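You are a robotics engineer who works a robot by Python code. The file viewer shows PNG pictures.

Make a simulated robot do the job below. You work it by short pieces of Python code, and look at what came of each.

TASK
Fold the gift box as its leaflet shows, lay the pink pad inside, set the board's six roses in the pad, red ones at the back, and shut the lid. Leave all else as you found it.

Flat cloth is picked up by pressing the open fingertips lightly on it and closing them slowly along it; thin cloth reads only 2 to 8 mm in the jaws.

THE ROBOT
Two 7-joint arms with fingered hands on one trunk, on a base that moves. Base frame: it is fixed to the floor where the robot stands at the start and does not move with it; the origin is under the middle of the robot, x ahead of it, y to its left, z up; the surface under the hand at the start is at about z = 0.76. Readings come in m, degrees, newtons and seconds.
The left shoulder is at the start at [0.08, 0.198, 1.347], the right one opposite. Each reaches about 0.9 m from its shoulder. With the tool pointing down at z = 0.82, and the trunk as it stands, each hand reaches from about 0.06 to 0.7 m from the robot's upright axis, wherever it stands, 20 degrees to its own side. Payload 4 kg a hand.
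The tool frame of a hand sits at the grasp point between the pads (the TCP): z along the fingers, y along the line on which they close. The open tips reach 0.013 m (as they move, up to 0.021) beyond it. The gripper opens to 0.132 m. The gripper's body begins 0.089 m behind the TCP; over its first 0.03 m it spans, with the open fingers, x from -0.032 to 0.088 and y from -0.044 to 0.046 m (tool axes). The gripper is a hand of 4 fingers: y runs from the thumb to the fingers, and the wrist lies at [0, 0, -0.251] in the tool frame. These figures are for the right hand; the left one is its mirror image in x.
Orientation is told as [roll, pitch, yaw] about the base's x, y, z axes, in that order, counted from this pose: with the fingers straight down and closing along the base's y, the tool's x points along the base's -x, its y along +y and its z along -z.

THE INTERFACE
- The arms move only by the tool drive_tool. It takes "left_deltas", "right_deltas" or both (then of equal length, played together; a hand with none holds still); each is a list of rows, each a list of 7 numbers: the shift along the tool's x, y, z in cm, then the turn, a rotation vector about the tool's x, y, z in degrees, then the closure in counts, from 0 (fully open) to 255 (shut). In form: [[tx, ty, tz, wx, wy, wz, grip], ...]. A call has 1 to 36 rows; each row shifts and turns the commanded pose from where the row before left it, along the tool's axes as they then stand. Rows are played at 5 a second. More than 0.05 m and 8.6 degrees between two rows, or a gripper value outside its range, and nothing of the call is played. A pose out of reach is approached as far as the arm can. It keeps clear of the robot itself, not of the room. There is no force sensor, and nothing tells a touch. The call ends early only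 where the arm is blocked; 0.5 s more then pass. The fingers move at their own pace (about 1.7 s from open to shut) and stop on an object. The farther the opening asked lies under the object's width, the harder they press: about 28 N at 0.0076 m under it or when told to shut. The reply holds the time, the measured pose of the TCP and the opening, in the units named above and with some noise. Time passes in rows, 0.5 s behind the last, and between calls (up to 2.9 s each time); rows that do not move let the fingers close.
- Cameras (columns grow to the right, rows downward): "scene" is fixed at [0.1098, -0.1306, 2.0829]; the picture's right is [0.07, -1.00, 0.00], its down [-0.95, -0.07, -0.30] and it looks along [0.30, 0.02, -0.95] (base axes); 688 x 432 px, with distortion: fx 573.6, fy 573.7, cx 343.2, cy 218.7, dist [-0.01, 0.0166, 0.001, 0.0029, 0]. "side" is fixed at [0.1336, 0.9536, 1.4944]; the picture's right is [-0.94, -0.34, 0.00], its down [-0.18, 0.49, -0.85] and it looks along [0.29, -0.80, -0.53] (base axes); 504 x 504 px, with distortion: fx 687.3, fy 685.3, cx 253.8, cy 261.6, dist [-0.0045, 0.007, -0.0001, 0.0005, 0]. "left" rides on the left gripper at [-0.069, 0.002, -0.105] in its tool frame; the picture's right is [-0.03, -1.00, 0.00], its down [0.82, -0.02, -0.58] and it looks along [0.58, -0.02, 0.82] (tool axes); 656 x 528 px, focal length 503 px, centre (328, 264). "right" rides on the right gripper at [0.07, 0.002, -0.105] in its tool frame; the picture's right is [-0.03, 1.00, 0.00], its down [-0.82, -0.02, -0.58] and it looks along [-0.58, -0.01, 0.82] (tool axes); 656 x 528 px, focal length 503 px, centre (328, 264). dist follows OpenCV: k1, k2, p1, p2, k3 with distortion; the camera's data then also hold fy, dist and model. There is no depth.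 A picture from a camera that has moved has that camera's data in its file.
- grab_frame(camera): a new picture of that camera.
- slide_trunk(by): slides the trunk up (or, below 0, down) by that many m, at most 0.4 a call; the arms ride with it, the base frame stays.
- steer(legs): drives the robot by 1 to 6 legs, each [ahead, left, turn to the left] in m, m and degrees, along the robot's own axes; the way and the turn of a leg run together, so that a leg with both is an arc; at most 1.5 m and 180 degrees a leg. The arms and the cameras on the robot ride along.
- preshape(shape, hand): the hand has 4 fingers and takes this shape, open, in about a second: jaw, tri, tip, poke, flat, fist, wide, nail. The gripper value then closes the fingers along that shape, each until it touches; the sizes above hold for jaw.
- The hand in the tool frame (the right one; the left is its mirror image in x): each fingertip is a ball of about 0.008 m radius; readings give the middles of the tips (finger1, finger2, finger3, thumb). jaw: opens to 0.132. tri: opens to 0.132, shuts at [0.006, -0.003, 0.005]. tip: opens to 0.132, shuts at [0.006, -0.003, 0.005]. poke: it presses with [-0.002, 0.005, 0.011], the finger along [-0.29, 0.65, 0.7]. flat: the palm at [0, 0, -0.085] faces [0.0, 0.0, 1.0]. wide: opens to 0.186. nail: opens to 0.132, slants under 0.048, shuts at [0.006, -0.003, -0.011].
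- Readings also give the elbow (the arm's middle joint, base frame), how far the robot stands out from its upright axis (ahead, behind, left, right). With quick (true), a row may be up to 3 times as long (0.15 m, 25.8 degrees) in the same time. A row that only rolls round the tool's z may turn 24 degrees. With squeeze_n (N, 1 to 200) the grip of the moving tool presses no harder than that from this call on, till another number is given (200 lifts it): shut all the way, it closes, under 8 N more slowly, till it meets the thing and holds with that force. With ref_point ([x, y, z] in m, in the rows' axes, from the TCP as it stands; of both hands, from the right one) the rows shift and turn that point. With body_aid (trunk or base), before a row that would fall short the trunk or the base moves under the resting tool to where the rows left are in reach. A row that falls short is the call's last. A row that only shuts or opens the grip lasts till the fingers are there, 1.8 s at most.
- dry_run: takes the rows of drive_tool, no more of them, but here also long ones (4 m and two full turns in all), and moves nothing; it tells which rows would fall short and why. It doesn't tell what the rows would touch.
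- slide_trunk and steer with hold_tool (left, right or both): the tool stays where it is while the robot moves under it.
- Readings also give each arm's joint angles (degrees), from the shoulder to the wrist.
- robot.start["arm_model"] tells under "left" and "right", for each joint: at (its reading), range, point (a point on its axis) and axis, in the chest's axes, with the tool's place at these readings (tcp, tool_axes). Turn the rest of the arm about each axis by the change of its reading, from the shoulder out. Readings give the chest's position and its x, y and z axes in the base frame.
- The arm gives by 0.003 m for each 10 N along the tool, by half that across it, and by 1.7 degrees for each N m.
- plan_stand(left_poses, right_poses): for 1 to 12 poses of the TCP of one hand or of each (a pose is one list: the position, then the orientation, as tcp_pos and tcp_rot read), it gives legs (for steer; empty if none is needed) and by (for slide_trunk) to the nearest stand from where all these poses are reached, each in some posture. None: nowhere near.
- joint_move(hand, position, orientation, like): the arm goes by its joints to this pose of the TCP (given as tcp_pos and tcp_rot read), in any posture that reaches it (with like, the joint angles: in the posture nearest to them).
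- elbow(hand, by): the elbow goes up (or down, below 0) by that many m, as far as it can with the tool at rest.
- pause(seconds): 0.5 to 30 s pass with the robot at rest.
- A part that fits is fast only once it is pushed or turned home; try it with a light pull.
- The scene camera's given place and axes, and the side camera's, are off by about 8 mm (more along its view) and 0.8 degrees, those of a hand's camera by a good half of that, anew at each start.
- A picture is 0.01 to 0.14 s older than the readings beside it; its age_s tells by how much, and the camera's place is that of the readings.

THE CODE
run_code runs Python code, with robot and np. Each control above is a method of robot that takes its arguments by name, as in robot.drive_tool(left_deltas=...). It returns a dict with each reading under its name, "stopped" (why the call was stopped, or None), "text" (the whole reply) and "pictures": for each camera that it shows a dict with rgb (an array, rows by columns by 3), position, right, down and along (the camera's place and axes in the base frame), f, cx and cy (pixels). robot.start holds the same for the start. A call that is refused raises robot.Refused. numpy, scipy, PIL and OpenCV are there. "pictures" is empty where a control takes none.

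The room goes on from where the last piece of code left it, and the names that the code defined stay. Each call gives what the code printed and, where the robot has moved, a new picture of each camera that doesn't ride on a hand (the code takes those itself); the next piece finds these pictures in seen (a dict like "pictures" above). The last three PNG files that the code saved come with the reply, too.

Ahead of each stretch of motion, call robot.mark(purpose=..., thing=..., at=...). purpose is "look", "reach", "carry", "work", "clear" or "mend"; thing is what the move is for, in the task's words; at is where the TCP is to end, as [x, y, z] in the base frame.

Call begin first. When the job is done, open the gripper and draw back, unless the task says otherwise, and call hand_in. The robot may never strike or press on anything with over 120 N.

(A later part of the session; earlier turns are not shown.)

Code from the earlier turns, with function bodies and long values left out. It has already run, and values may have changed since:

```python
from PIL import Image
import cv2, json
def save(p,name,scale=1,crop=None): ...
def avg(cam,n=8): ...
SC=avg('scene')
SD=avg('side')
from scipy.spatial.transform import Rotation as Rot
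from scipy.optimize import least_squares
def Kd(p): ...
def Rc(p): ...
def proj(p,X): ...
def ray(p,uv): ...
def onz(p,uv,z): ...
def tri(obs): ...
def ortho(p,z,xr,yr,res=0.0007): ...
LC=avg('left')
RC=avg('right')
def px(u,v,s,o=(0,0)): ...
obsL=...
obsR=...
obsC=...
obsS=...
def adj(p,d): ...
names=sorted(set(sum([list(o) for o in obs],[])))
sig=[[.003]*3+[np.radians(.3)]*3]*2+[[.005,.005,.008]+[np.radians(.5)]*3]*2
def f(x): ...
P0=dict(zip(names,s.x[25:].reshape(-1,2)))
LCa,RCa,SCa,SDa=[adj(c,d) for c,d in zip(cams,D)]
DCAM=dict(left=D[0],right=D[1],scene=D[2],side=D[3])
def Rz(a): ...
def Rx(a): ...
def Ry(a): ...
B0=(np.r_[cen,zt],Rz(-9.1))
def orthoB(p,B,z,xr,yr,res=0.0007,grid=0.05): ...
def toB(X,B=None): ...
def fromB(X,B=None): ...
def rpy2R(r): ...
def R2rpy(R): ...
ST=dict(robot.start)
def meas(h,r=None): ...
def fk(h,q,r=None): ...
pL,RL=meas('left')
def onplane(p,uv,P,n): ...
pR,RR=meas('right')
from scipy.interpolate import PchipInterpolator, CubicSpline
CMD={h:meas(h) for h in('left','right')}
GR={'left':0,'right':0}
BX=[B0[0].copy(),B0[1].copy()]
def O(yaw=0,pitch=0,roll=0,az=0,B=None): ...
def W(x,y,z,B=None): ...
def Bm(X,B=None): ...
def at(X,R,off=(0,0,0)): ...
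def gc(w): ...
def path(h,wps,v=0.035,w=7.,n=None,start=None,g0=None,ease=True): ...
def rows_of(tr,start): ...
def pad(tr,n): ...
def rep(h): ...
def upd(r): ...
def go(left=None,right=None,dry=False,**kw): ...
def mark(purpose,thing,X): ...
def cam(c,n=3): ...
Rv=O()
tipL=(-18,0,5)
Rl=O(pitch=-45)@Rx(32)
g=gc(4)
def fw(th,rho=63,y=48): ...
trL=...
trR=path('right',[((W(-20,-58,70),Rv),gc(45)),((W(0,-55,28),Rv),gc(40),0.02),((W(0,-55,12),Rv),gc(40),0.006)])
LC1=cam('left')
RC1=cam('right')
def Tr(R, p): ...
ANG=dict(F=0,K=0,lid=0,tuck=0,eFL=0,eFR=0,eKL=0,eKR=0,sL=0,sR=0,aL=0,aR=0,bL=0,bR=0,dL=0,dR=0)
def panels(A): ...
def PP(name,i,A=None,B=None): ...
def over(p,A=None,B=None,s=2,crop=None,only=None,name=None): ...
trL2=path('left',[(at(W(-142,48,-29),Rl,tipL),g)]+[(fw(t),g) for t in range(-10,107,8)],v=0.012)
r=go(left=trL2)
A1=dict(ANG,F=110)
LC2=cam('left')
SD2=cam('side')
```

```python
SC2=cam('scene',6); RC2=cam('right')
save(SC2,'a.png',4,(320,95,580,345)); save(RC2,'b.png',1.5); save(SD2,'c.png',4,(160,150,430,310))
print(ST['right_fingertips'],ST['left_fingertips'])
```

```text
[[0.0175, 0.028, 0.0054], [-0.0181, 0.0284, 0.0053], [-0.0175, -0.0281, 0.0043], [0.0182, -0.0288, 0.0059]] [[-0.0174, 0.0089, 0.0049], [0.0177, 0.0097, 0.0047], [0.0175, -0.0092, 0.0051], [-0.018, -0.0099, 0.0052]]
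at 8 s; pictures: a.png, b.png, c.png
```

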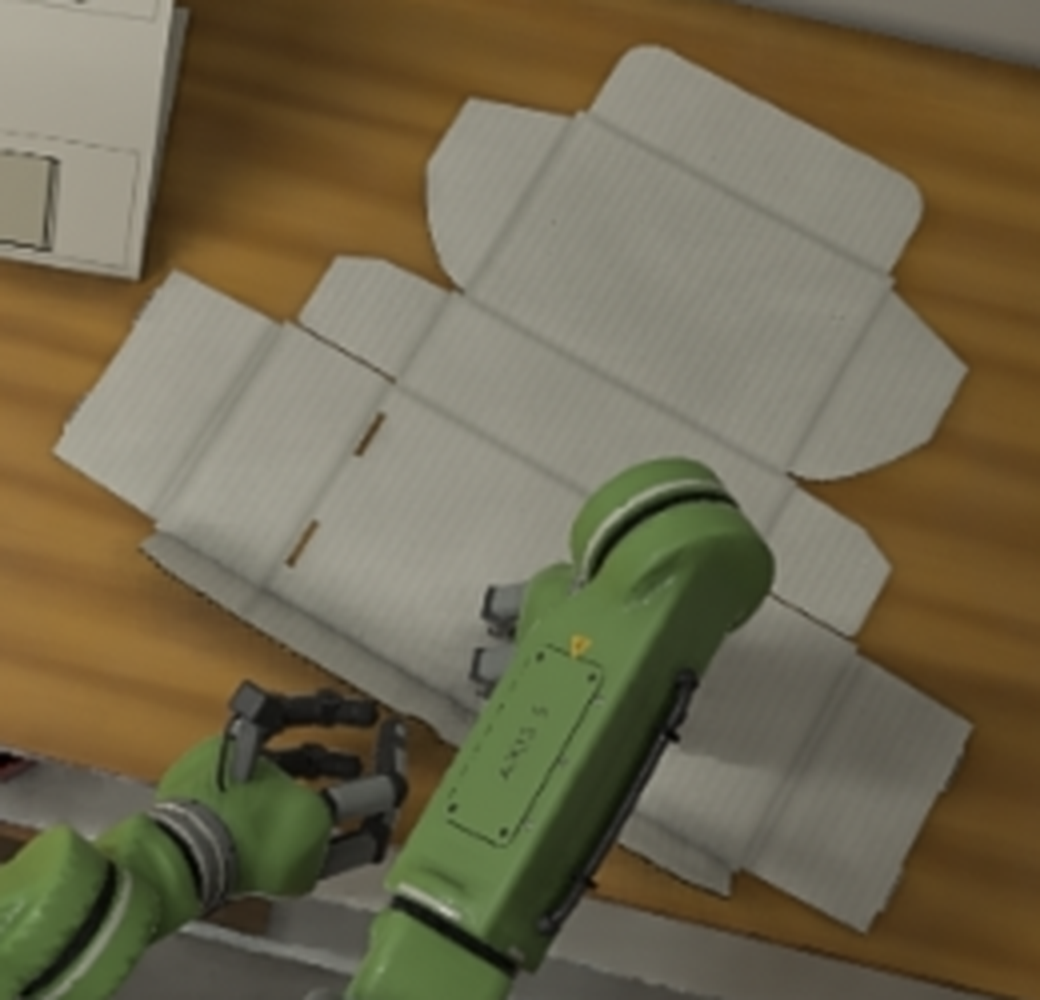

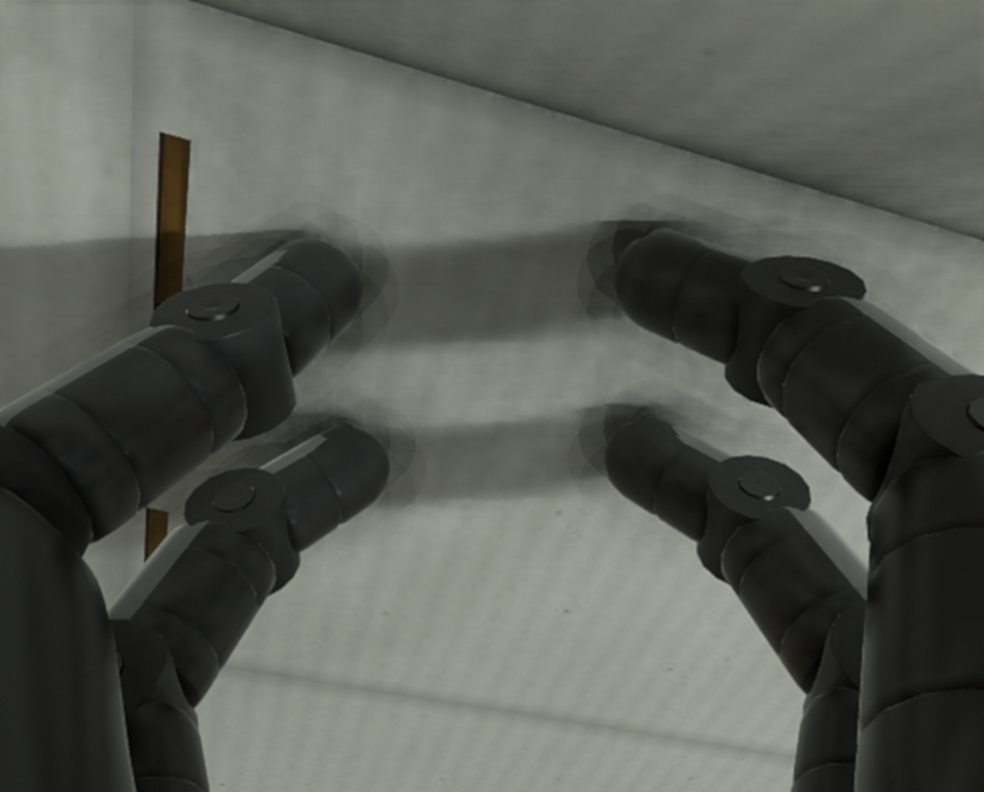

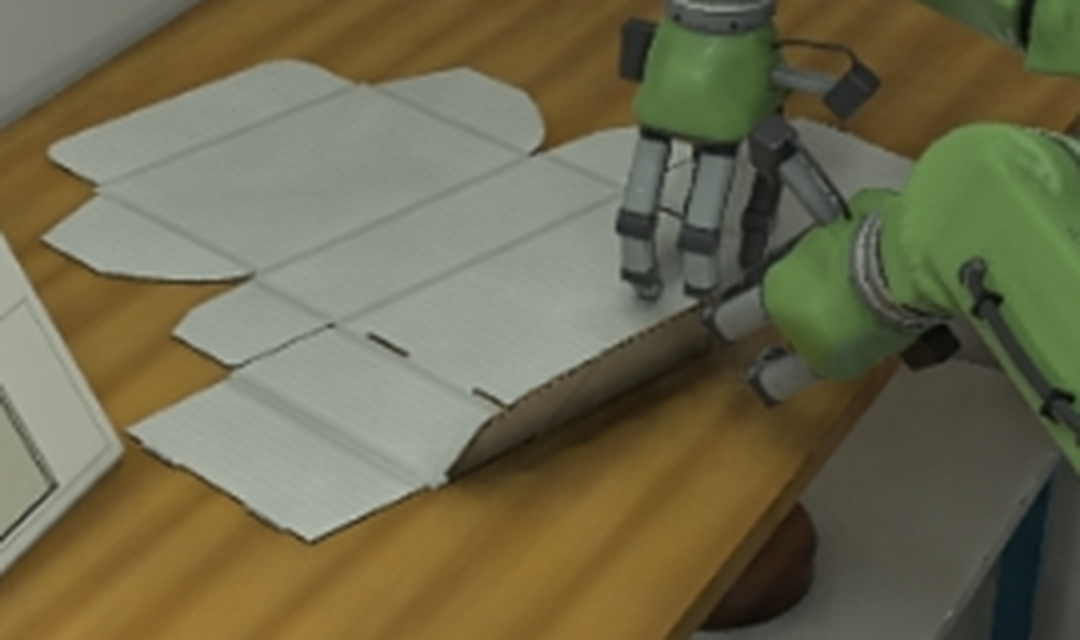

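```python
def mkB(x,y,yaw,z=None): return [np.array([x,y,ZB if z is None else z]),Rz(yaw)]
ZB=0.7645
def yawB(B=None): B=B or BX; return np.degrees(np.arctan2(B[1][1,0],B[1][0,0]))
def fit(items,free=(),A0=None,pose=True,B=None,show=True):
    """items: (cam,uv,panel,i) corner; (cam,uv,panel,(i,j)) on the edge; (cam,uv,panel,None) centre"""
    A0=dict(A0 or ANG); B=B or BX
    def un(x):
        A=dict(A0); A.update(zip(free,x[3:] if pose else x)); return (mkB(*x[:3]) if pose else B),A
    def f(x):
        Bq,A=un(x); Pn=panels(A); r=[]
        for c,uv,k,i in items:
            P=fromB(Pn[k]/1000,Bq)
            if isinstance(i,tuple):
                n=np.cross(P[i[0]]-c['position'],P[i[1]]-c['position']); n/=np.linalg.norm(n); r.append([ray(c,uv)@n*c['f'],0])
            else: r.append(proj(c,P.mean(0) if i is None else P[i])-uv)
        return np.ravel(r)
    x0=np.r_[[B[0][0],B[0][1],yawB(B)] if pose else [],[A0[k] for k in free]]
    s=least_squares(f,x0,loss='soft_l1',f_scale=1.5,x_scale=np.r_[[.01,.01,1] if pose else [],[1]*len(free)])
    Bq,A=un(s.x)
    if show: print('pose',np.round(Bq[0],4),round(yawB(Bq),1),'in B0',Bm(Bq[0],B0),{k:round(A[k],1) for k in free},'res',np.round(np.linalg.norm(s.fun.reshape(-1,2),axis=1),1))
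    return Bq,A
c=lambda u,v:(SC2,px(u,v,4,(320,95))); d=lambda u,v:(SD2,px(u,v,4,(160,150)))
it=[c(175,270)+('bL',2),c(54,452)+('bL',3),c(972,727)+('bR',2),c(865,932)+('bR',3),c(470,98)+('dL',5),c(967,369)+('dR',5),c(369,435)+('slotL1',None),c(302,543)+('slotL-1',None),
    d(127,432)+('bL',2),d(311,541)+('bL',3),d(42,238)+('dL',5),d(388,345)+('slotL1',None),c(140,548)+('eFL',3),c(730,893)+('eFR',3),d(487,424)+('eFL',3),d(600,351)+('F',(2,3)),c(300,660)+('F',(2,3)),(LC2,px(200,160,1.5),'F',(2,3)),(LC2,px(800,226,1.5),'F',(7,8))]
Bq,Aq=fit(it,('F','eFL','eFR'),dict(ANG,F=55),B=mkB(0.47,-0.31,-28))
BX[:]=Bq; ANG.update(Aq)
over(RC2,s=1.5,name='a.png'); over(LC2,s=1.5,name='b.png')
for h in('left','right'):
    p,R=meas(h); print(h,[Bm(p+R@t) for t in ST[h+'_fingertips']])
```

```text
pose [ 0.4885 -0.3346  0.7645] -26.4 in B0 [ 52.1 -10.8   0.7] {'F': np.float64(55.2), 'eFL': np.float64(1.4), 'eFR': np.float64(3.7)} res [0.5 0.7 0.8 0.4 0.4 0.5 0.1 0.4 0.6 0.3 0.3 0.2 0.5 0.8 0.5 1.8 0.2 1.2
 1.7]
left [array([-127.9,   30.6,   58.7]), array([-151.6,   24.1,   33.6]), array([-153.2,    6.5,   40.6]), array([-129.2,   13.2,   65.9])]
right [array([-59.9, -36.5,   8. ]), array([-26.1, -25.4,   8.1]), array([ -9.7, -79.4,   9.1]), array([-43.5, -90.8,   7.5])]
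at 8 s; pictures: a.png, b.png
```

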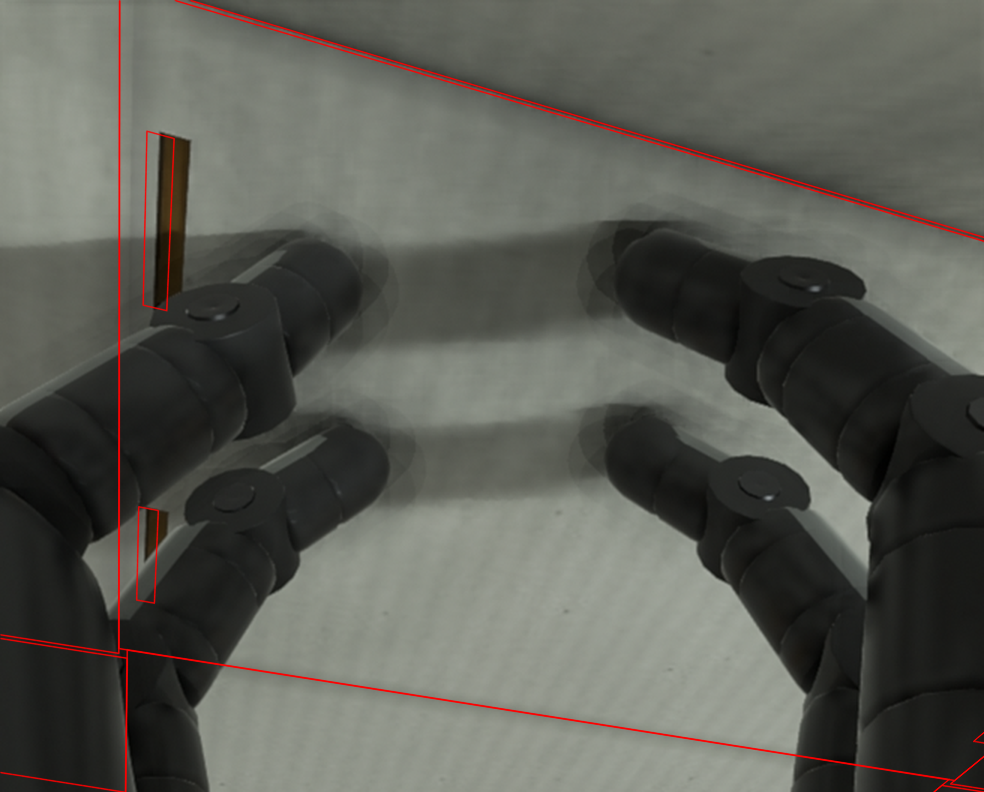

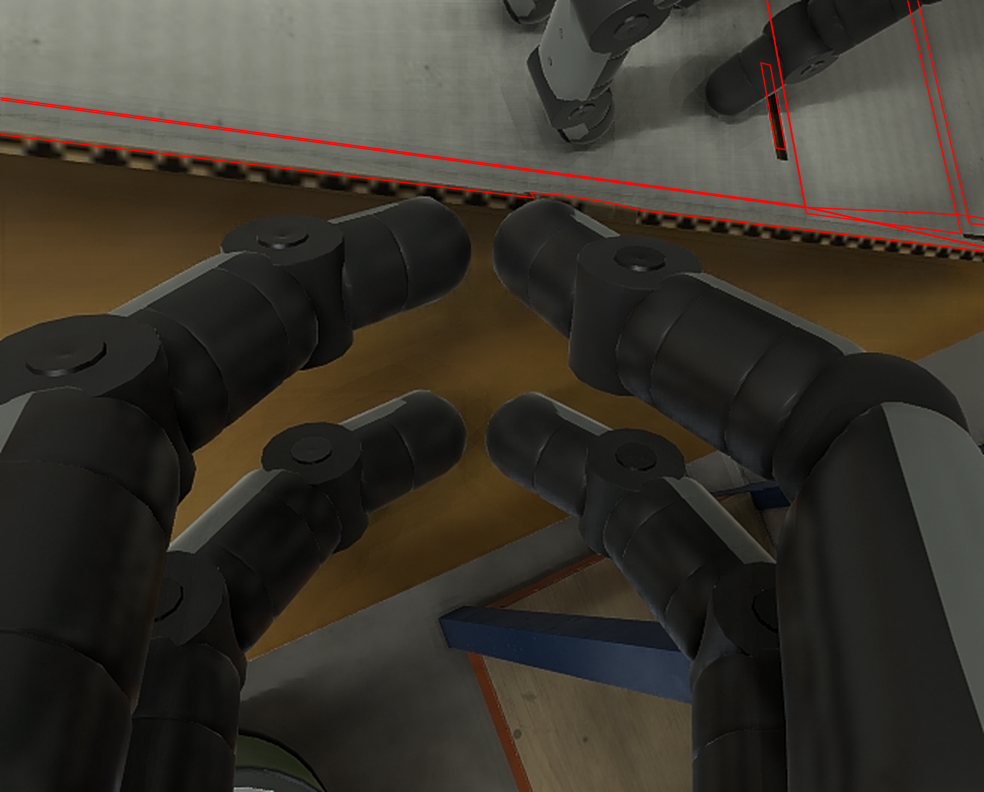

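```python
from scipy.ndimage import map_coordinates, gaussian_filter
def raw(p,c):  # undo adj
    d=DCAM[c]; R=Rot.from_rotvec(-d[3:]).as_matrix()@Rc(p); q=dict(p); q['position']=p['position']-d[:3]@R; q['right'],q['down'],q['along']=R; return q
def toolcam(h,im):
    sg=1 if h=='right' else -1
    return dict(rgb=im,f=503.4,cx=328.,cy=264.)
# camera in the tool frame, from the given places
def nominal(h,pairs):
    P=[];Rs=[]
    for c,(p,R) in pairs: P.append(R.T@(c['position']-p)); Rs.append(Rc(c)@R)
    return np.mean(P,0),np.mean(Rs,0)
NOM={'left':nominal('left',[(LC,(pL,RL)),(raw(LC2,'left'),meas('left'))]),'right':nominal('right',[(RC,(pR,RR)),(raw(RC2,'right'),meas('right'))])}
for h in NOM: print(h,np.round(NOM[h][0],4),np.round(NOM[h][1],4).tolist())
print(RR.T@(RC['position']-pR), meas('right')[1].T@(raw(RC2,'right')['position']-meas('right')[0]))
def tcam(h,im,d):
    P,R=NOM[h]; return adj(dict(rgb=im,f=503.4,cx=328.,cy=264.,position=P,right=R[0],down=R[1],along=R[2]),d)
def tipedges(h,im,w,d):
    c=tcam(h,im,d); g_=gaussian_filter(im.astype(float).mean(2),0.7); out=[]
    for sx in(1,-1):
        for sy in(1,-1):
            C=np.array([sx*.018,sy*(w/2+.008),.005]); v=C-c['position']; L=np.linalg.norm(v); v/=L
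            e1=np.array([0,-sy,0.]); e1-=v*(e1@v); e1/=np.linalg.norm(e1); e2=np.array([0,0,1.]); e2-=v*(e2@v)+e1*(e2@e1); e2/=np.linalg.norm(e2)
            for a in np.radians(np.arange(-15,66,10)):
                rr=np.linspace(.0045,.0115,71); uv=proj(c,C+rr[:,None]*(np.cos(a)*e1+np.sin(a)*e2))
                if uv.min()<1 or uv[:,0].max()>654: continue
                pr=map_coordinates(g_,[uv[:,1],uv[:,0]],order=1); gr=np.gradient(pr); i=gr.argmax()
                if gr[i]>1.2 and 0<i<70: out.append((C,uv[i]))
    return out
def caltips(h,ims,d):
    for it_ in range(3):
        E=sum([tipedges(h,im,w,d) for im,w in ims],[])
        def f(x):
            c=tcam(h,None,x); r=[]
            for C,uv in E: r.append((np.linalg.norm(np.cross(C-c['position'],ray(c,uv)))-.008)/.0003)
            return np.r_[r,x/np.array([.003]*3+[np.radians(.35)]*3)]
        s=least_squares(f,d,loss='soft_l1'); d=s.x
    print(h,len(E),np.round(d[:3]*1000,1),np.round(np.degrees(d[3:]),2),np.round(np.std(s.fun[:-6])*.3,2)); return d,E
dR,ER=caltips('right',[(RC['rgb'],.132),(RC1['rgb'],.0405)],DCAM['right'])
dL,EL=caltips('left',[(LC['rgb'],.132),(LC1['rgb'],.004)],DCAM['left'])
im=RC1['rgb'].copy()
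for C,uv in ER: cv2.circle(im,(int(round(uv[0])),int(round(uv[1]))),1,(255,0,0),-1)
save(im,'a.png',1.5)
```

```text
left [-0.0677  0.0019 -0.1061] [[-0.0255, -0.9997, -0.001], [0.8161, -0.0202, -0.5775], [0.5773, -0.0155, 0.8164]]
right [ 0.0679  0.0007 -0.1038] [[-0.0245, 0.9997, -0.001], [-0.8156, -0.0205, -0.5782], [-0.5781, -0.0134, 0.8159]]
[ 0.0678992  -0.00051851 -0.1036    ] [ 0.06794592  0.0019839  -0.10391875]
right 70 [ 2.1 -3.6 -2.2] [-0.6   0.38 -0.13] 0.81
left 72 [ 3.7 -0.5  2.5] [-0.38  0.49  0.06] 0.24
at 8 s; pictures: a.png
```

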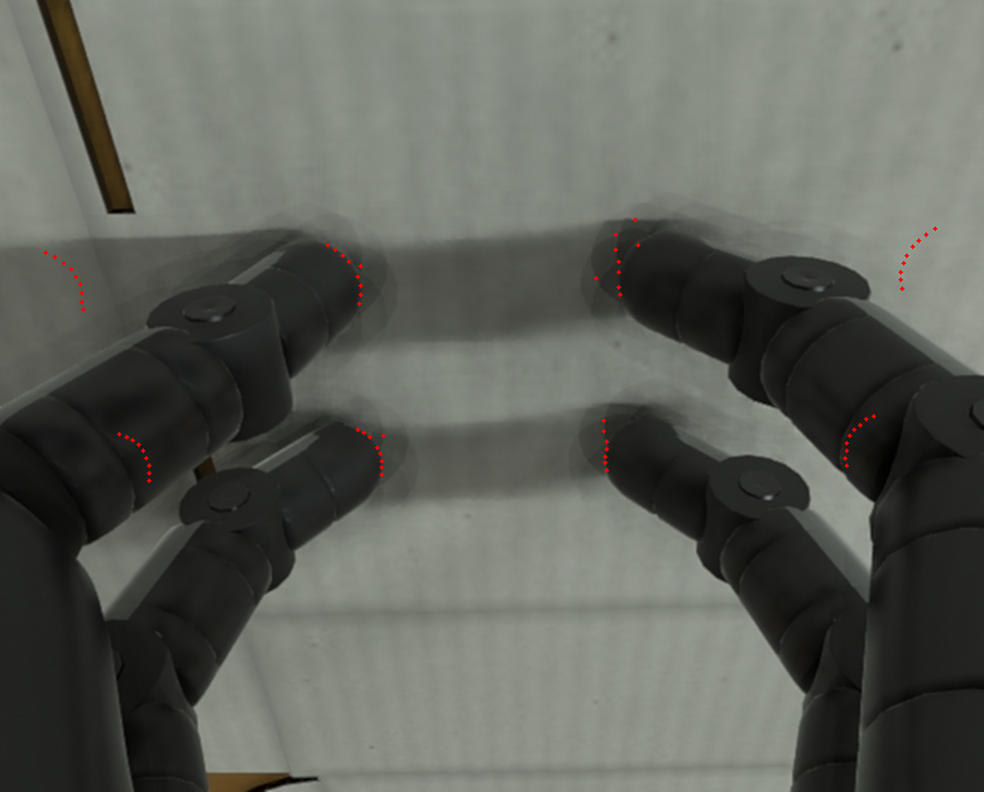

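```python
for h in('right','left'):
    ps=[robot.grab_frame(camera=h)['pictures'][h] for i in range(12)]
    P=np.array([p['position'] for p in ps]); print(h,P.mean(0),P.std(0),np.std([p['along'] for p in ps],0))
    p,R=meas(h); print(R.T@(P.mean(0)-p))
print(g.keys() if isinstance(g,dict) else '', robot.grab_frame(camera='right')['taken'])
```

```text
right [ 0.3646 -0.3585  0.8817] [0.00000000e+00 1.11022302e-16 2.22044605e-16] [1.11022302e-16 0.00000000e+00 0.00000000e+00]
[ 0.06794592  0.0019839  -0.10391875]
left [ 0.362  -0.1933  0.9286] [5.55111512e-17 0.00000000e+00 1.11022302e-16] [0.00000000e+00 5.55111512e-17 2.22044605e-16]
[-0.06772181  0.00135076 -0.10661816]
at 8 s; pictures: none, as the robot has not moved
```

```python
save(RC1,'a.png',6,(10,0,130,160)); save(RC2,'b.png',4,(80,70,200,390)); save(RC1,'c.png',5,(110,490,260,528))
```

```text
at 8 s; pictures: a.png, b.png, c.png
```

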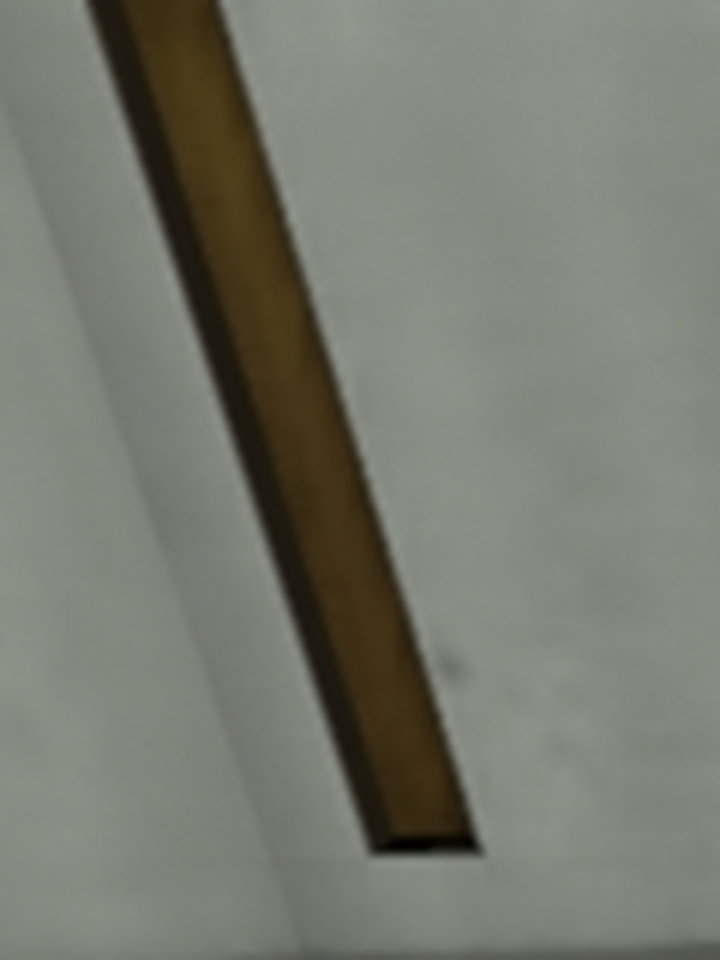

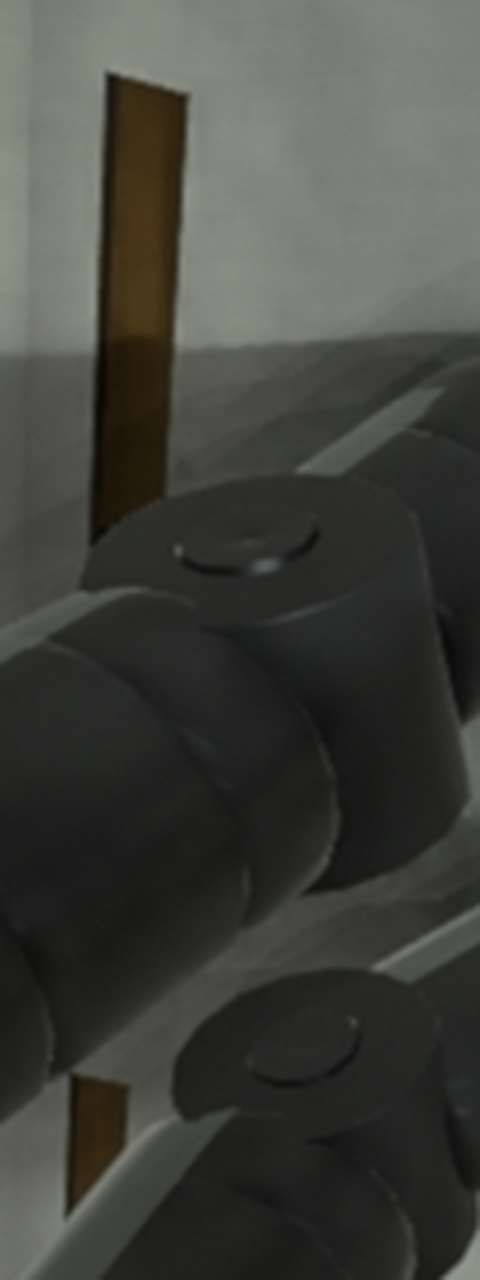

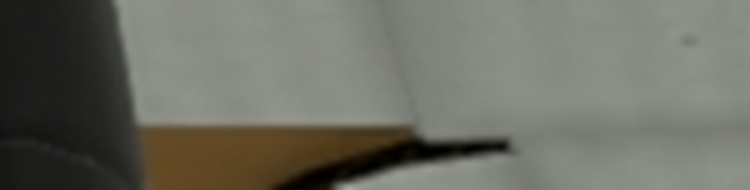

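```python
def tipedges(h,im,w,d):
    c=tcam(h,im,d); g_=gaussian_filter(im.astype(float).mean(2),0.7); out=[]
    for sx in(1,-1):
        for sy in(1,-1):
            C=np.array([sx*.018,sy*(w/2+.008),.005]); v=C-c['position']; L=np.linalg.norm(v); v/=L
            e1=np.array([0,-sy,0.]); e1-=v*(e1@v); e1/=np.linalg.norm(e1); e2=np.array([0,0,1.]); e2-=v*(e2@v)+e1*(e2@e1); e2/=np.linalg.norm(e2)
            for a in np.radians(np.arange(-15,66,10)):
                rr=np.linspace(.0062,.0098,37); uv=proj(c,C+rr[:,None]*(np.cos(a)*e1+np.sin(a)*e2))
                if uv.min()<1 or uv[:,0].max()>654: continue
                pr=map_coordinates(g_,[uv[:,1],uv[:,0]],order=1); gr=np.gradient(pr); i=gr.argmax()
                if gr[i]>1.2 and 1<i<35: out.append((C,uv[i]))
    return out
dR,ER=caltips('right',[(RC['rgb'],.132),(RC1['rgb'],.0405)],dR)
def hcam(h,im,pose,d):
    c=tcam(h,im,d); p,R=pose; c['position']=p+R@c['position']
    for k in('right','down','along'): c[k]=R@c[k]
    return c
poseL1=(np.array([0.2614,-0.2353,0.7359]),rpy2R([-31.6,-45.2,-9.3])); poseR1=(np.array([0.4308,-0.3709,0.778]),rpy2R([-0.1,-0.2,-8.9]))
obsR_=dict(obsR,NR=px(919,232,2),NL=px(1003,243,2),sA=px(478,582,2),sB=px(493,582,2))
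views=[('left',(pL,RL),obsL),('right',(pR,RR),obsR_),('left',poseL1,dict(NL=px(679,57,1.5),NR=px(775,44,1.5))),('right',poseR1,dict(sA=px(370,853,6,(10,0)),sB=px(483,853,6,(10,0)),JR=px(510,148,5,(110,490))))]
nm=names+['NR','NL','sA','sB']; XX=np.r_[[P0[n] for n in names],[onz(RCa,obsR_[n],0.764)[:2] for n in nm[-4:]]]
tipsF=[(SD,pL+RL@[-.018,.074,.005],px(229,870,6,(135,60))),(SD,pL+RL@[.018,.074,.005],px(349,890,6,(135,60))),(SD,pR+RR@[.018,.074,.005],px(1051,100,4,(155,165))),(SD,pR+RR@[-.018,.074,.005],px(975,95,4,(155,165)))]
def f(x):
    D=x[:24].reshape(4,6); z=x[24]; V=x[25:49].reshape(4,6); P=x[49:].reshape(-1,2); r=[(D/np.array(sig)).ravel(),(V/np.array([.0007]*3+[np.radians(.12)]*3)).ravel()]
    for (h,(p,R),o),v in zip(views,V):
        q=hcam(h,None,(p+v[:3],Rot.from_rotvec(v[3:]).as_matrix()@R),D[0 if h=='left' else 1])
        for n,uv in o.items(): r.append((proj(q,np.r_[P[nm.index(n)],z])-uv)/0.6)
    for c_,o,d_ in((SC,obsC,D[2]),(SD,obsS,D[3])):
        q=adj(c_,d_)
        for n,uv in o.items(): r.append((proj(q,np.r_[P[nm.index(n)],z])-uv)/0.4)
    for c_,X,uv in tipsF: r.append((proj(adj(SD,D[3]),X)-uv)/1.0)
    for h,E,d_ in(('left',EL,D[0]),('right',ER,D[1])):
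        c_=tcam(h,None,d_); r.append([(np.linalg.norm(np.cross(C-c_['position'],ray(c_,uv)))-.008)/.0008 for C,uv in E])
    return np.concatenate(r)
s=least_squares(f,np.r_[dL,dR,DCAM['scene'],DCAM['side'],0.764,np.zeros(24),XX.ravel()],loss='soft_l1',x_scale='jac')
D=s.x[:24].reshape(4,6); print(np.round(D[:,:3]*1000,1),np.round(np.degrees(D[:,3:]),2),'z',s.x[24],np.sqrt(np.diag(np.linalg.inv(s.jac.T@s.jac)))[24]); print(np.round(s.x[25:49].reshape(4,6)*1000,1))
DCAM=dict(left=D[0],right=D[1],scene=D[2],side=D[3])
def cam(c,n=3):
    p=avg(c,n)
    return hcam(c,p['rgb'],meas(c),DCAM[c]) if c in('left','right') else adj(p,DCAM[c])
P1=dict(zip(nm,s.x[49:].reshape(-1,2))); cen=(P1['CLb']+P1['CLf']+P1['CRb']+P1['CRf'])/4
ey=(P1['CLb']+P1['CLf']-P1['CRb']-P1['CRf']); ey/=np.linalg.norm(ey); ex=np.array([ey[1],-ey[0]]); print(cen,np.degrees(np.arctan2(ex[1],ex[0])))
print({n:np.round([(P1[n]-cen)@ex*1000,(P1[n]-cen)@ey*1000],1).tolist() for n in nm})
```

```text
right 69 [ 1.4 -3.9 -2.2] [-0.5   0.15 -0.15] 0.51
[[ 3.3 -1.5  2.4]
 [ 0.9 -4.6 -2.2]
 [-1.5  0.5  2.4]
 [-3.3 -0.8 -6.2]] [[ 0.04  0.31  0.08]
 [-0.2  -0.04 -0.25]
 [ 0.39  0.47  0.96]
 [ 0.22  0.41 -0.11]] z 0.7624132448135822 0.0006949563854942175
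[[-0.2 -0.1  0.   0.1  0.4  0.2]
 [-0.2 -0.1  0.1  0.7  0.6  1.4]
 [ 0.7 -0.2  0.3  0.2  0.   0.1]
 [-0.2  0.3 -0.5  0.2 -0.5 -3. ]]
[ 0.43624887 -0.31529459] -9.202523672730324
{'CLb': [78.2, 118.9], 'CLf': [-78.2, 118.6], 'CRb': [78.7, -118.6], 'CRf': [-78.7, -118.8], 'DL1': [269.2, 173.0], 'DR1': [270.7, -172.9], 'ELb1': [130.9, 190.4], 'ELb2': [143.2, 165.2], 'ELf1': [-131.4, 188.6], 'ERb1': [132.5, -190.5], 'ERf1': [-131.8, -190.5], 'ERf2': [-144.9, -164.9], 'JL': [152.1, 111.0], 'JR': [152.1, -111.3], 'OLb': [69.6, 271.3], 'OLf': [-71.4, 270.7], 'ORb': [70.9, -272.3], 'ORf': [-69.6, -272.5], 'SLb': [40.5, 114.4], 'SLf': [-40.3, 113.9], 'SRb': [40.4, -114.8], 'SRf': [-40.9, -114.9], 'NR': [-150.1, -11.6], 'NL': [-150.3, 10.5], 'sA': [-24.8, -117.3], 'sB': [-24.7, -112.7]}
at 8 s; pictures: none, as the robot has not moved
```

```python
ZB=0.7624; B0=(np.array([0.4362,-0.3153,ZB]),Rz(-9.15))
SC2n=adj(dict(SC,rgb=SC2['rgb']),DCAM['scene']); SD2n=adj(dict(SD,rgb=SD2['rgb']),DCAM['side']); LC2n=hcam('left',LC2['rgb'],meas('left'),DCAM['left']); RC2n=hcam('right',RC2['rgb'],meas('right'),DCAM['right'])
mp={id(SC2):SC2n,id(SD2):SD2n,id(LC2):LC2n}
it2=[(mp[id(a[0])],)+a[1:] for a in it]
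Bq,Aq=fit(it2,('F',),dict(ANG,eFL=0,eFR=0)); BX[:]=Bq; ANG.update(Aq)
def sync(h,k=1.):
    p,R=meas(h); c=CMD[h]; CMD[h]=(c[0]+k*(p-c[0]),c[1])
sync('right'); sync('left')
trR=path('right',[((W(0,-44,20),O()),gc(90),0.02),((W(8,-42,17),O()),gc(100),0.008),((W(8,-42,10),O()),gc(100),0.003)])
mark('mend','gift box floor',trR[-1][0]); print(len(trR))
r=go(right=trR); print(ST['right_fingertips'])
RC3=cam('right'); over(RC3,s=1.5,name='a.png');
```

```text
pose [ 0.4866 -0.3348  0.7624] -26.4 in B0 [ 52.8 -11.2   0. ] {'F': np.float64(57.7)} res [0.4 0.6 1.  0.3 0.4 0.7 0.2 0.4 0.4 0.4 0.4 0.3 0.2 0.9 0.7 0.2 1.3 0.8
 1.7]
9
right tcp(box) [  7.4 -41.6  13.9] err [-0.6  0.4  3.9] [ 0.1 -0.1  0.2] open 0.1011 q [24.2, 9.6, 12.8, 72.3, 141.4, 116.1, 53.2]
[[0.0179, 0.057, 0.0055], [-0.0183, 0.0607, 0.0046], [-0.0181, -0.0597, 0.0052], [0.0181, -0.0579, 0.0044]]
at 11 s; pictures: scene, side, a.png
```

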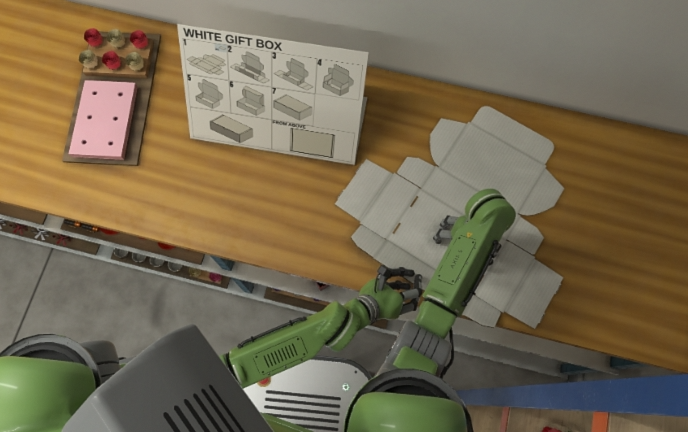

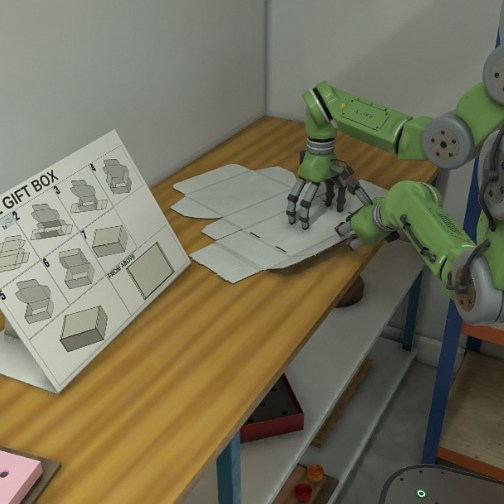

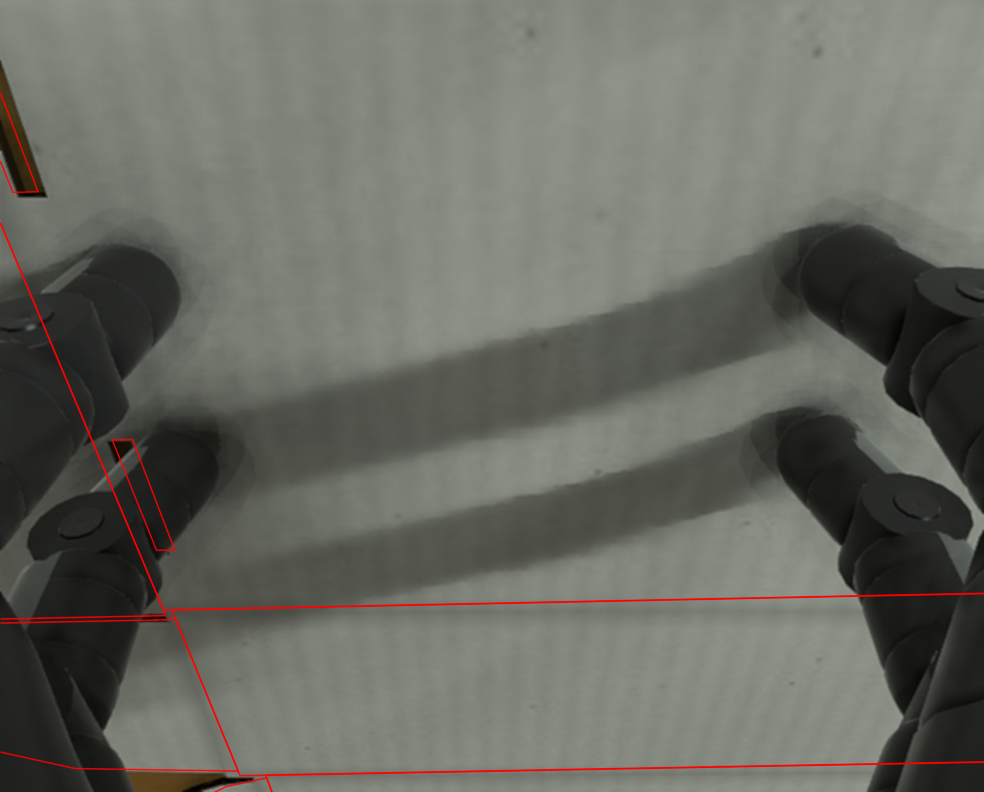

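```python
SC3=cam('scene',5); SD3=cam('side',5); LC3=cam('left')
save(SC3,'a.png',4,(320,95,580,345)); save(LC3,'b.png',1.5); save(SD3,'c.png',4,(160,150,430,310))
```

```text
at 11 s; pictures: a.png, b.png, c.png
```

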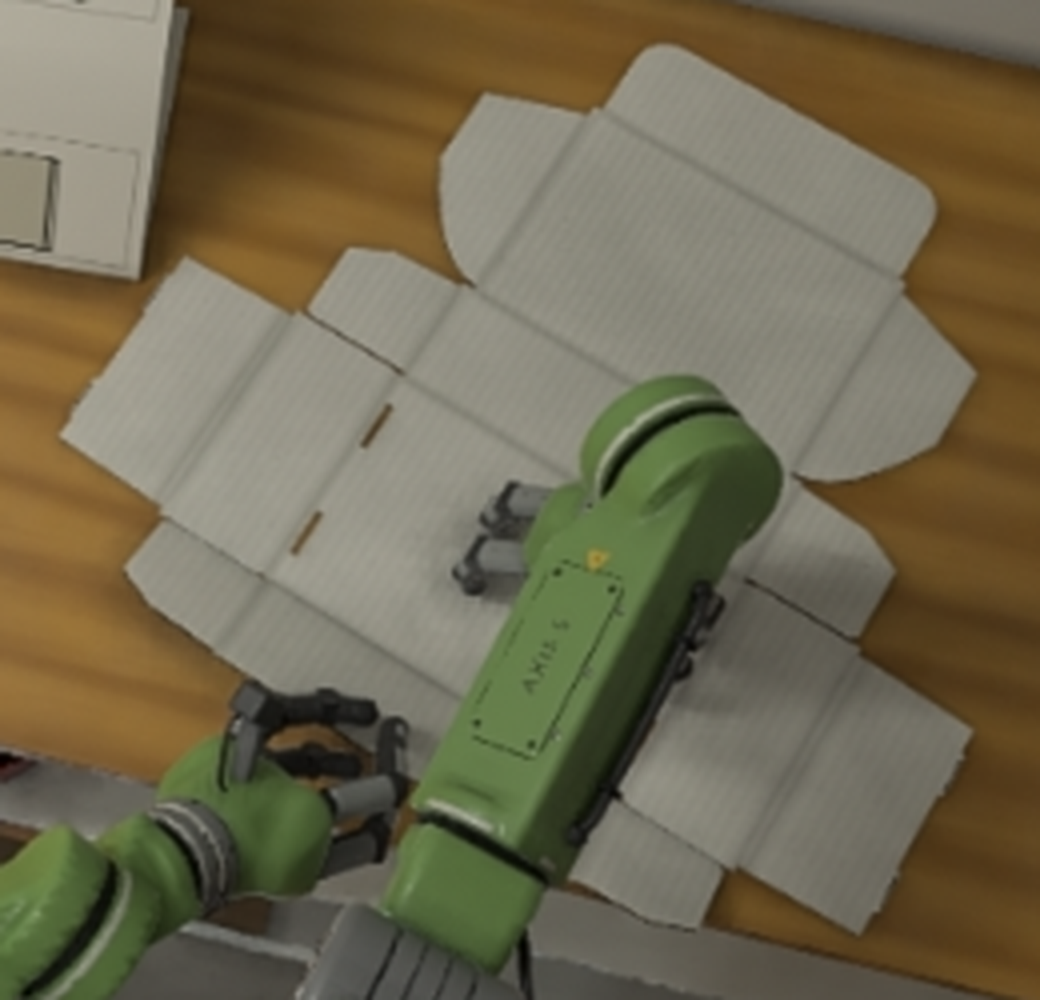

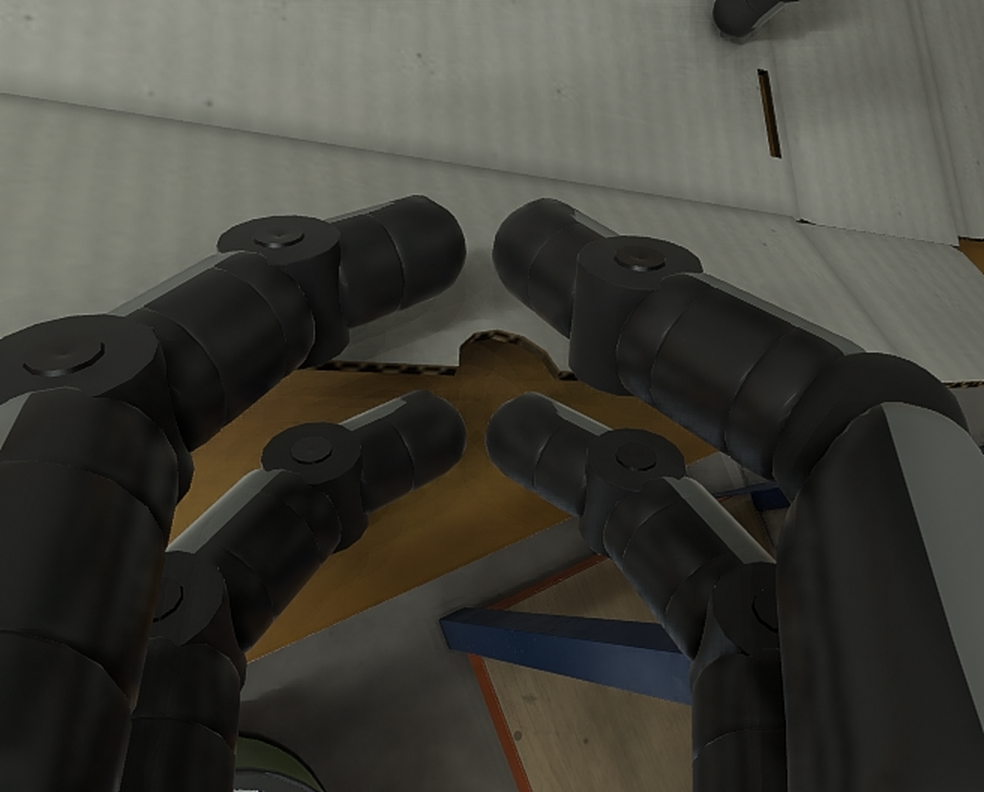

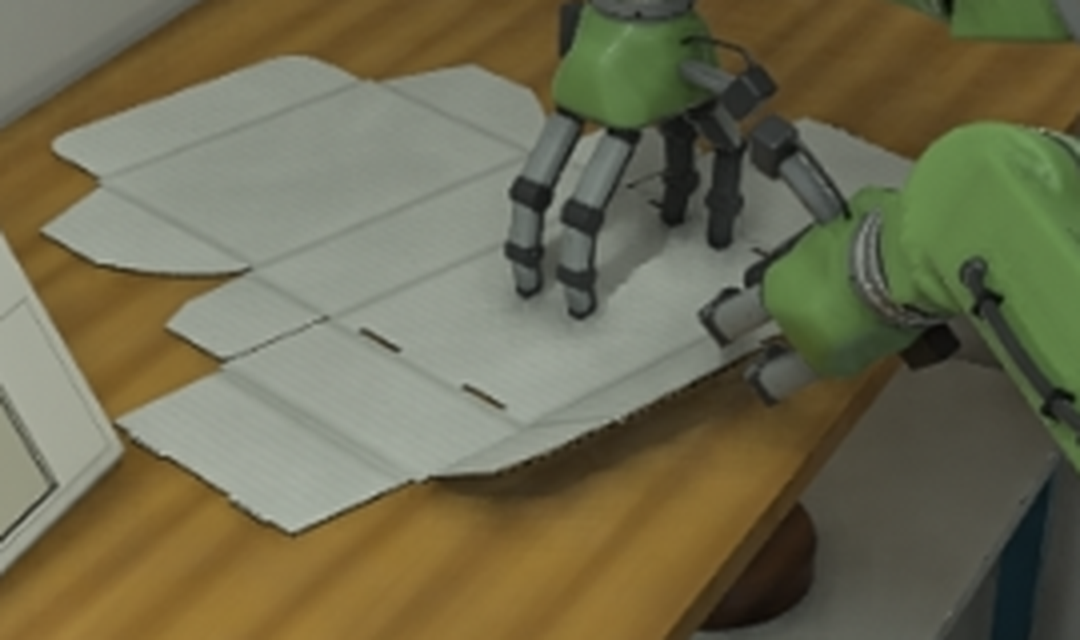

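```python
c=lambda u,v:(SC3,px(u,v,4,(320,95))); d=lambda u,v:(SD3,px(u,v,4,(160,150))); l=lambda u,v:(LC3,px(u,v,1.5)); rr=lambda u,v:(RC3,px(u,v,1.5))
it=[c(186,256)+('bL',2),c(61,436)+('bL',3),c(972,732)+('bR',2),c(859,934)+('bR',3),c(485,93)+('dL',5),c(976,374)+('dR',5),c(376,426)+('slotL1',None),c(306,533)+('slotL-1',None),
    d(118,423)+('bL',2),d(293,533)+('bL',3),d(41,230)+('dL',5),d(380,340)+('slotL1',None),c(125,570)+('eFL',3),c(697,929)+('eFR',3),l(457,366)+('F',3),l(560,371)+('F',7),l(769,113)+('slotR-1',None),rr(46,196)+('slotR-1',0)]
Bq,Aq=fit(it,('F',),dict(ANG,F=35)); BX[:]=Bq; ANG.update(Aq)
for h in('left','right'):
    p,R=meas(h); print(h,[Bm(p+R@t) for t in ST[h+'_fingertips']])
print(panels(ANG)['F'][2])
p,R=meas('left')
for t in [(18,10,-19),(18,-10,-19),(18,34,-44),(18,-34,-44)]: print(Bm(p+R@np.array(t)/1000))
```

```text
pose [ 0.4908 -0.3364  0.7624] -28.3 in B0 [ 57.2 -12.2   0. ] {'F': np.float64(27.8)} res [0.4 0.4 0.3 0.3 0.7 0.4 0.5 0.4 1.4 0.9 0.4 0.1 1.  0.3 1.4 0.5 1.2 1. ]
left [array([-131. ,   27.9,   61.8]), array([-154.8,   19.5,   36.1]), array([-155.8,    1.9,   43. ]), array([-132.1,    9.3,   68.4])]
right [array([-15.7,  14.5,   8.5]), array([20.3, 19.5,  9.4]), array([  24.5, -100.9,    8.6]), array([ -11.7, -100.4,    9.4])]
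[-141.11521022  118.5          34.36602618]
[-172.5   26.9   50. ]
[-174.1    8.4   57.4]
[-189.2   56.6   56.1]
[-194.5   -6.3   81.3]
at 11 s; pictures: none, as the robot has not moved
```

```python
def lerpB(Ba,Bb,s): return mkB(*(Ba[0][:2]*(1-s)+Bb[0][:2]*s),yawB(Ba)*(1-s)+yawB(Bb)*s)
def ride(pose,Ba,Bb): return (Bb[0]+Bb[1]@Ba[1].T@(pose[0]-Ba[0]),Bb[1]@Ba[1].T@pose[1])
Ba=[BX[0].copy(),BX[1].copy()]; Bt=mkB(*fromB([-0.010,0.010,0],B0)[:2],-9.15)
n=14; ss=np.linspace(0,1,n+1)[1:]; se=ss*ss*(3-2*ss)
trR=[ride(CMD['right'],Ba,lerpB(Ba,Bt,s_))+(GR['right'],) for s_ in se]
t0=Bm(CMD['left'][0]+CMD['left'][1]@(np.array(tipL)/1000))
fL=PchipInterpolator([0,0.35,0.8,1],[t0,(-168,32,58),(-167,45,22),(-155,48,12)])
gL=GR['left']
trL=[at(W(*fL(a),B=lerpB(Ba,Bt,s_)),Rl,tipL)+(gL,) for a,s_ in zip(ss,se)]
mark('mend','gift box blank',trR[-1][0])
r=go(left=trL,right=trR); BX[:]=Bt
RC4=cam('right'); over(RC4,s=1.5,name='a.png'); SC4=cam('scene'); over(SC4,s=4,crop=(300,105,570,345),name='b.png');
```

```text
left tcp(box) [-247.5  -10.9    2.2] err [ 1.2 -1.6 -0.1] [ 0.2 -0.1 -0.1] open 0.0041 q [-77.7, -5.6, -6.8, 91.8, 130.5, 41.8, -23.1]
right tcp(box) [-49.9 -39.4  14.2] err [ 2.5 -0.   4.2] [ 0.2 -0.2 -0.1] open 0.1034 q [23.3, -2.6, 17.3, 82.5, 139.3, 119.8, 33.3]
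at 14 s; pictures: scene, side, a.png, b.png
```

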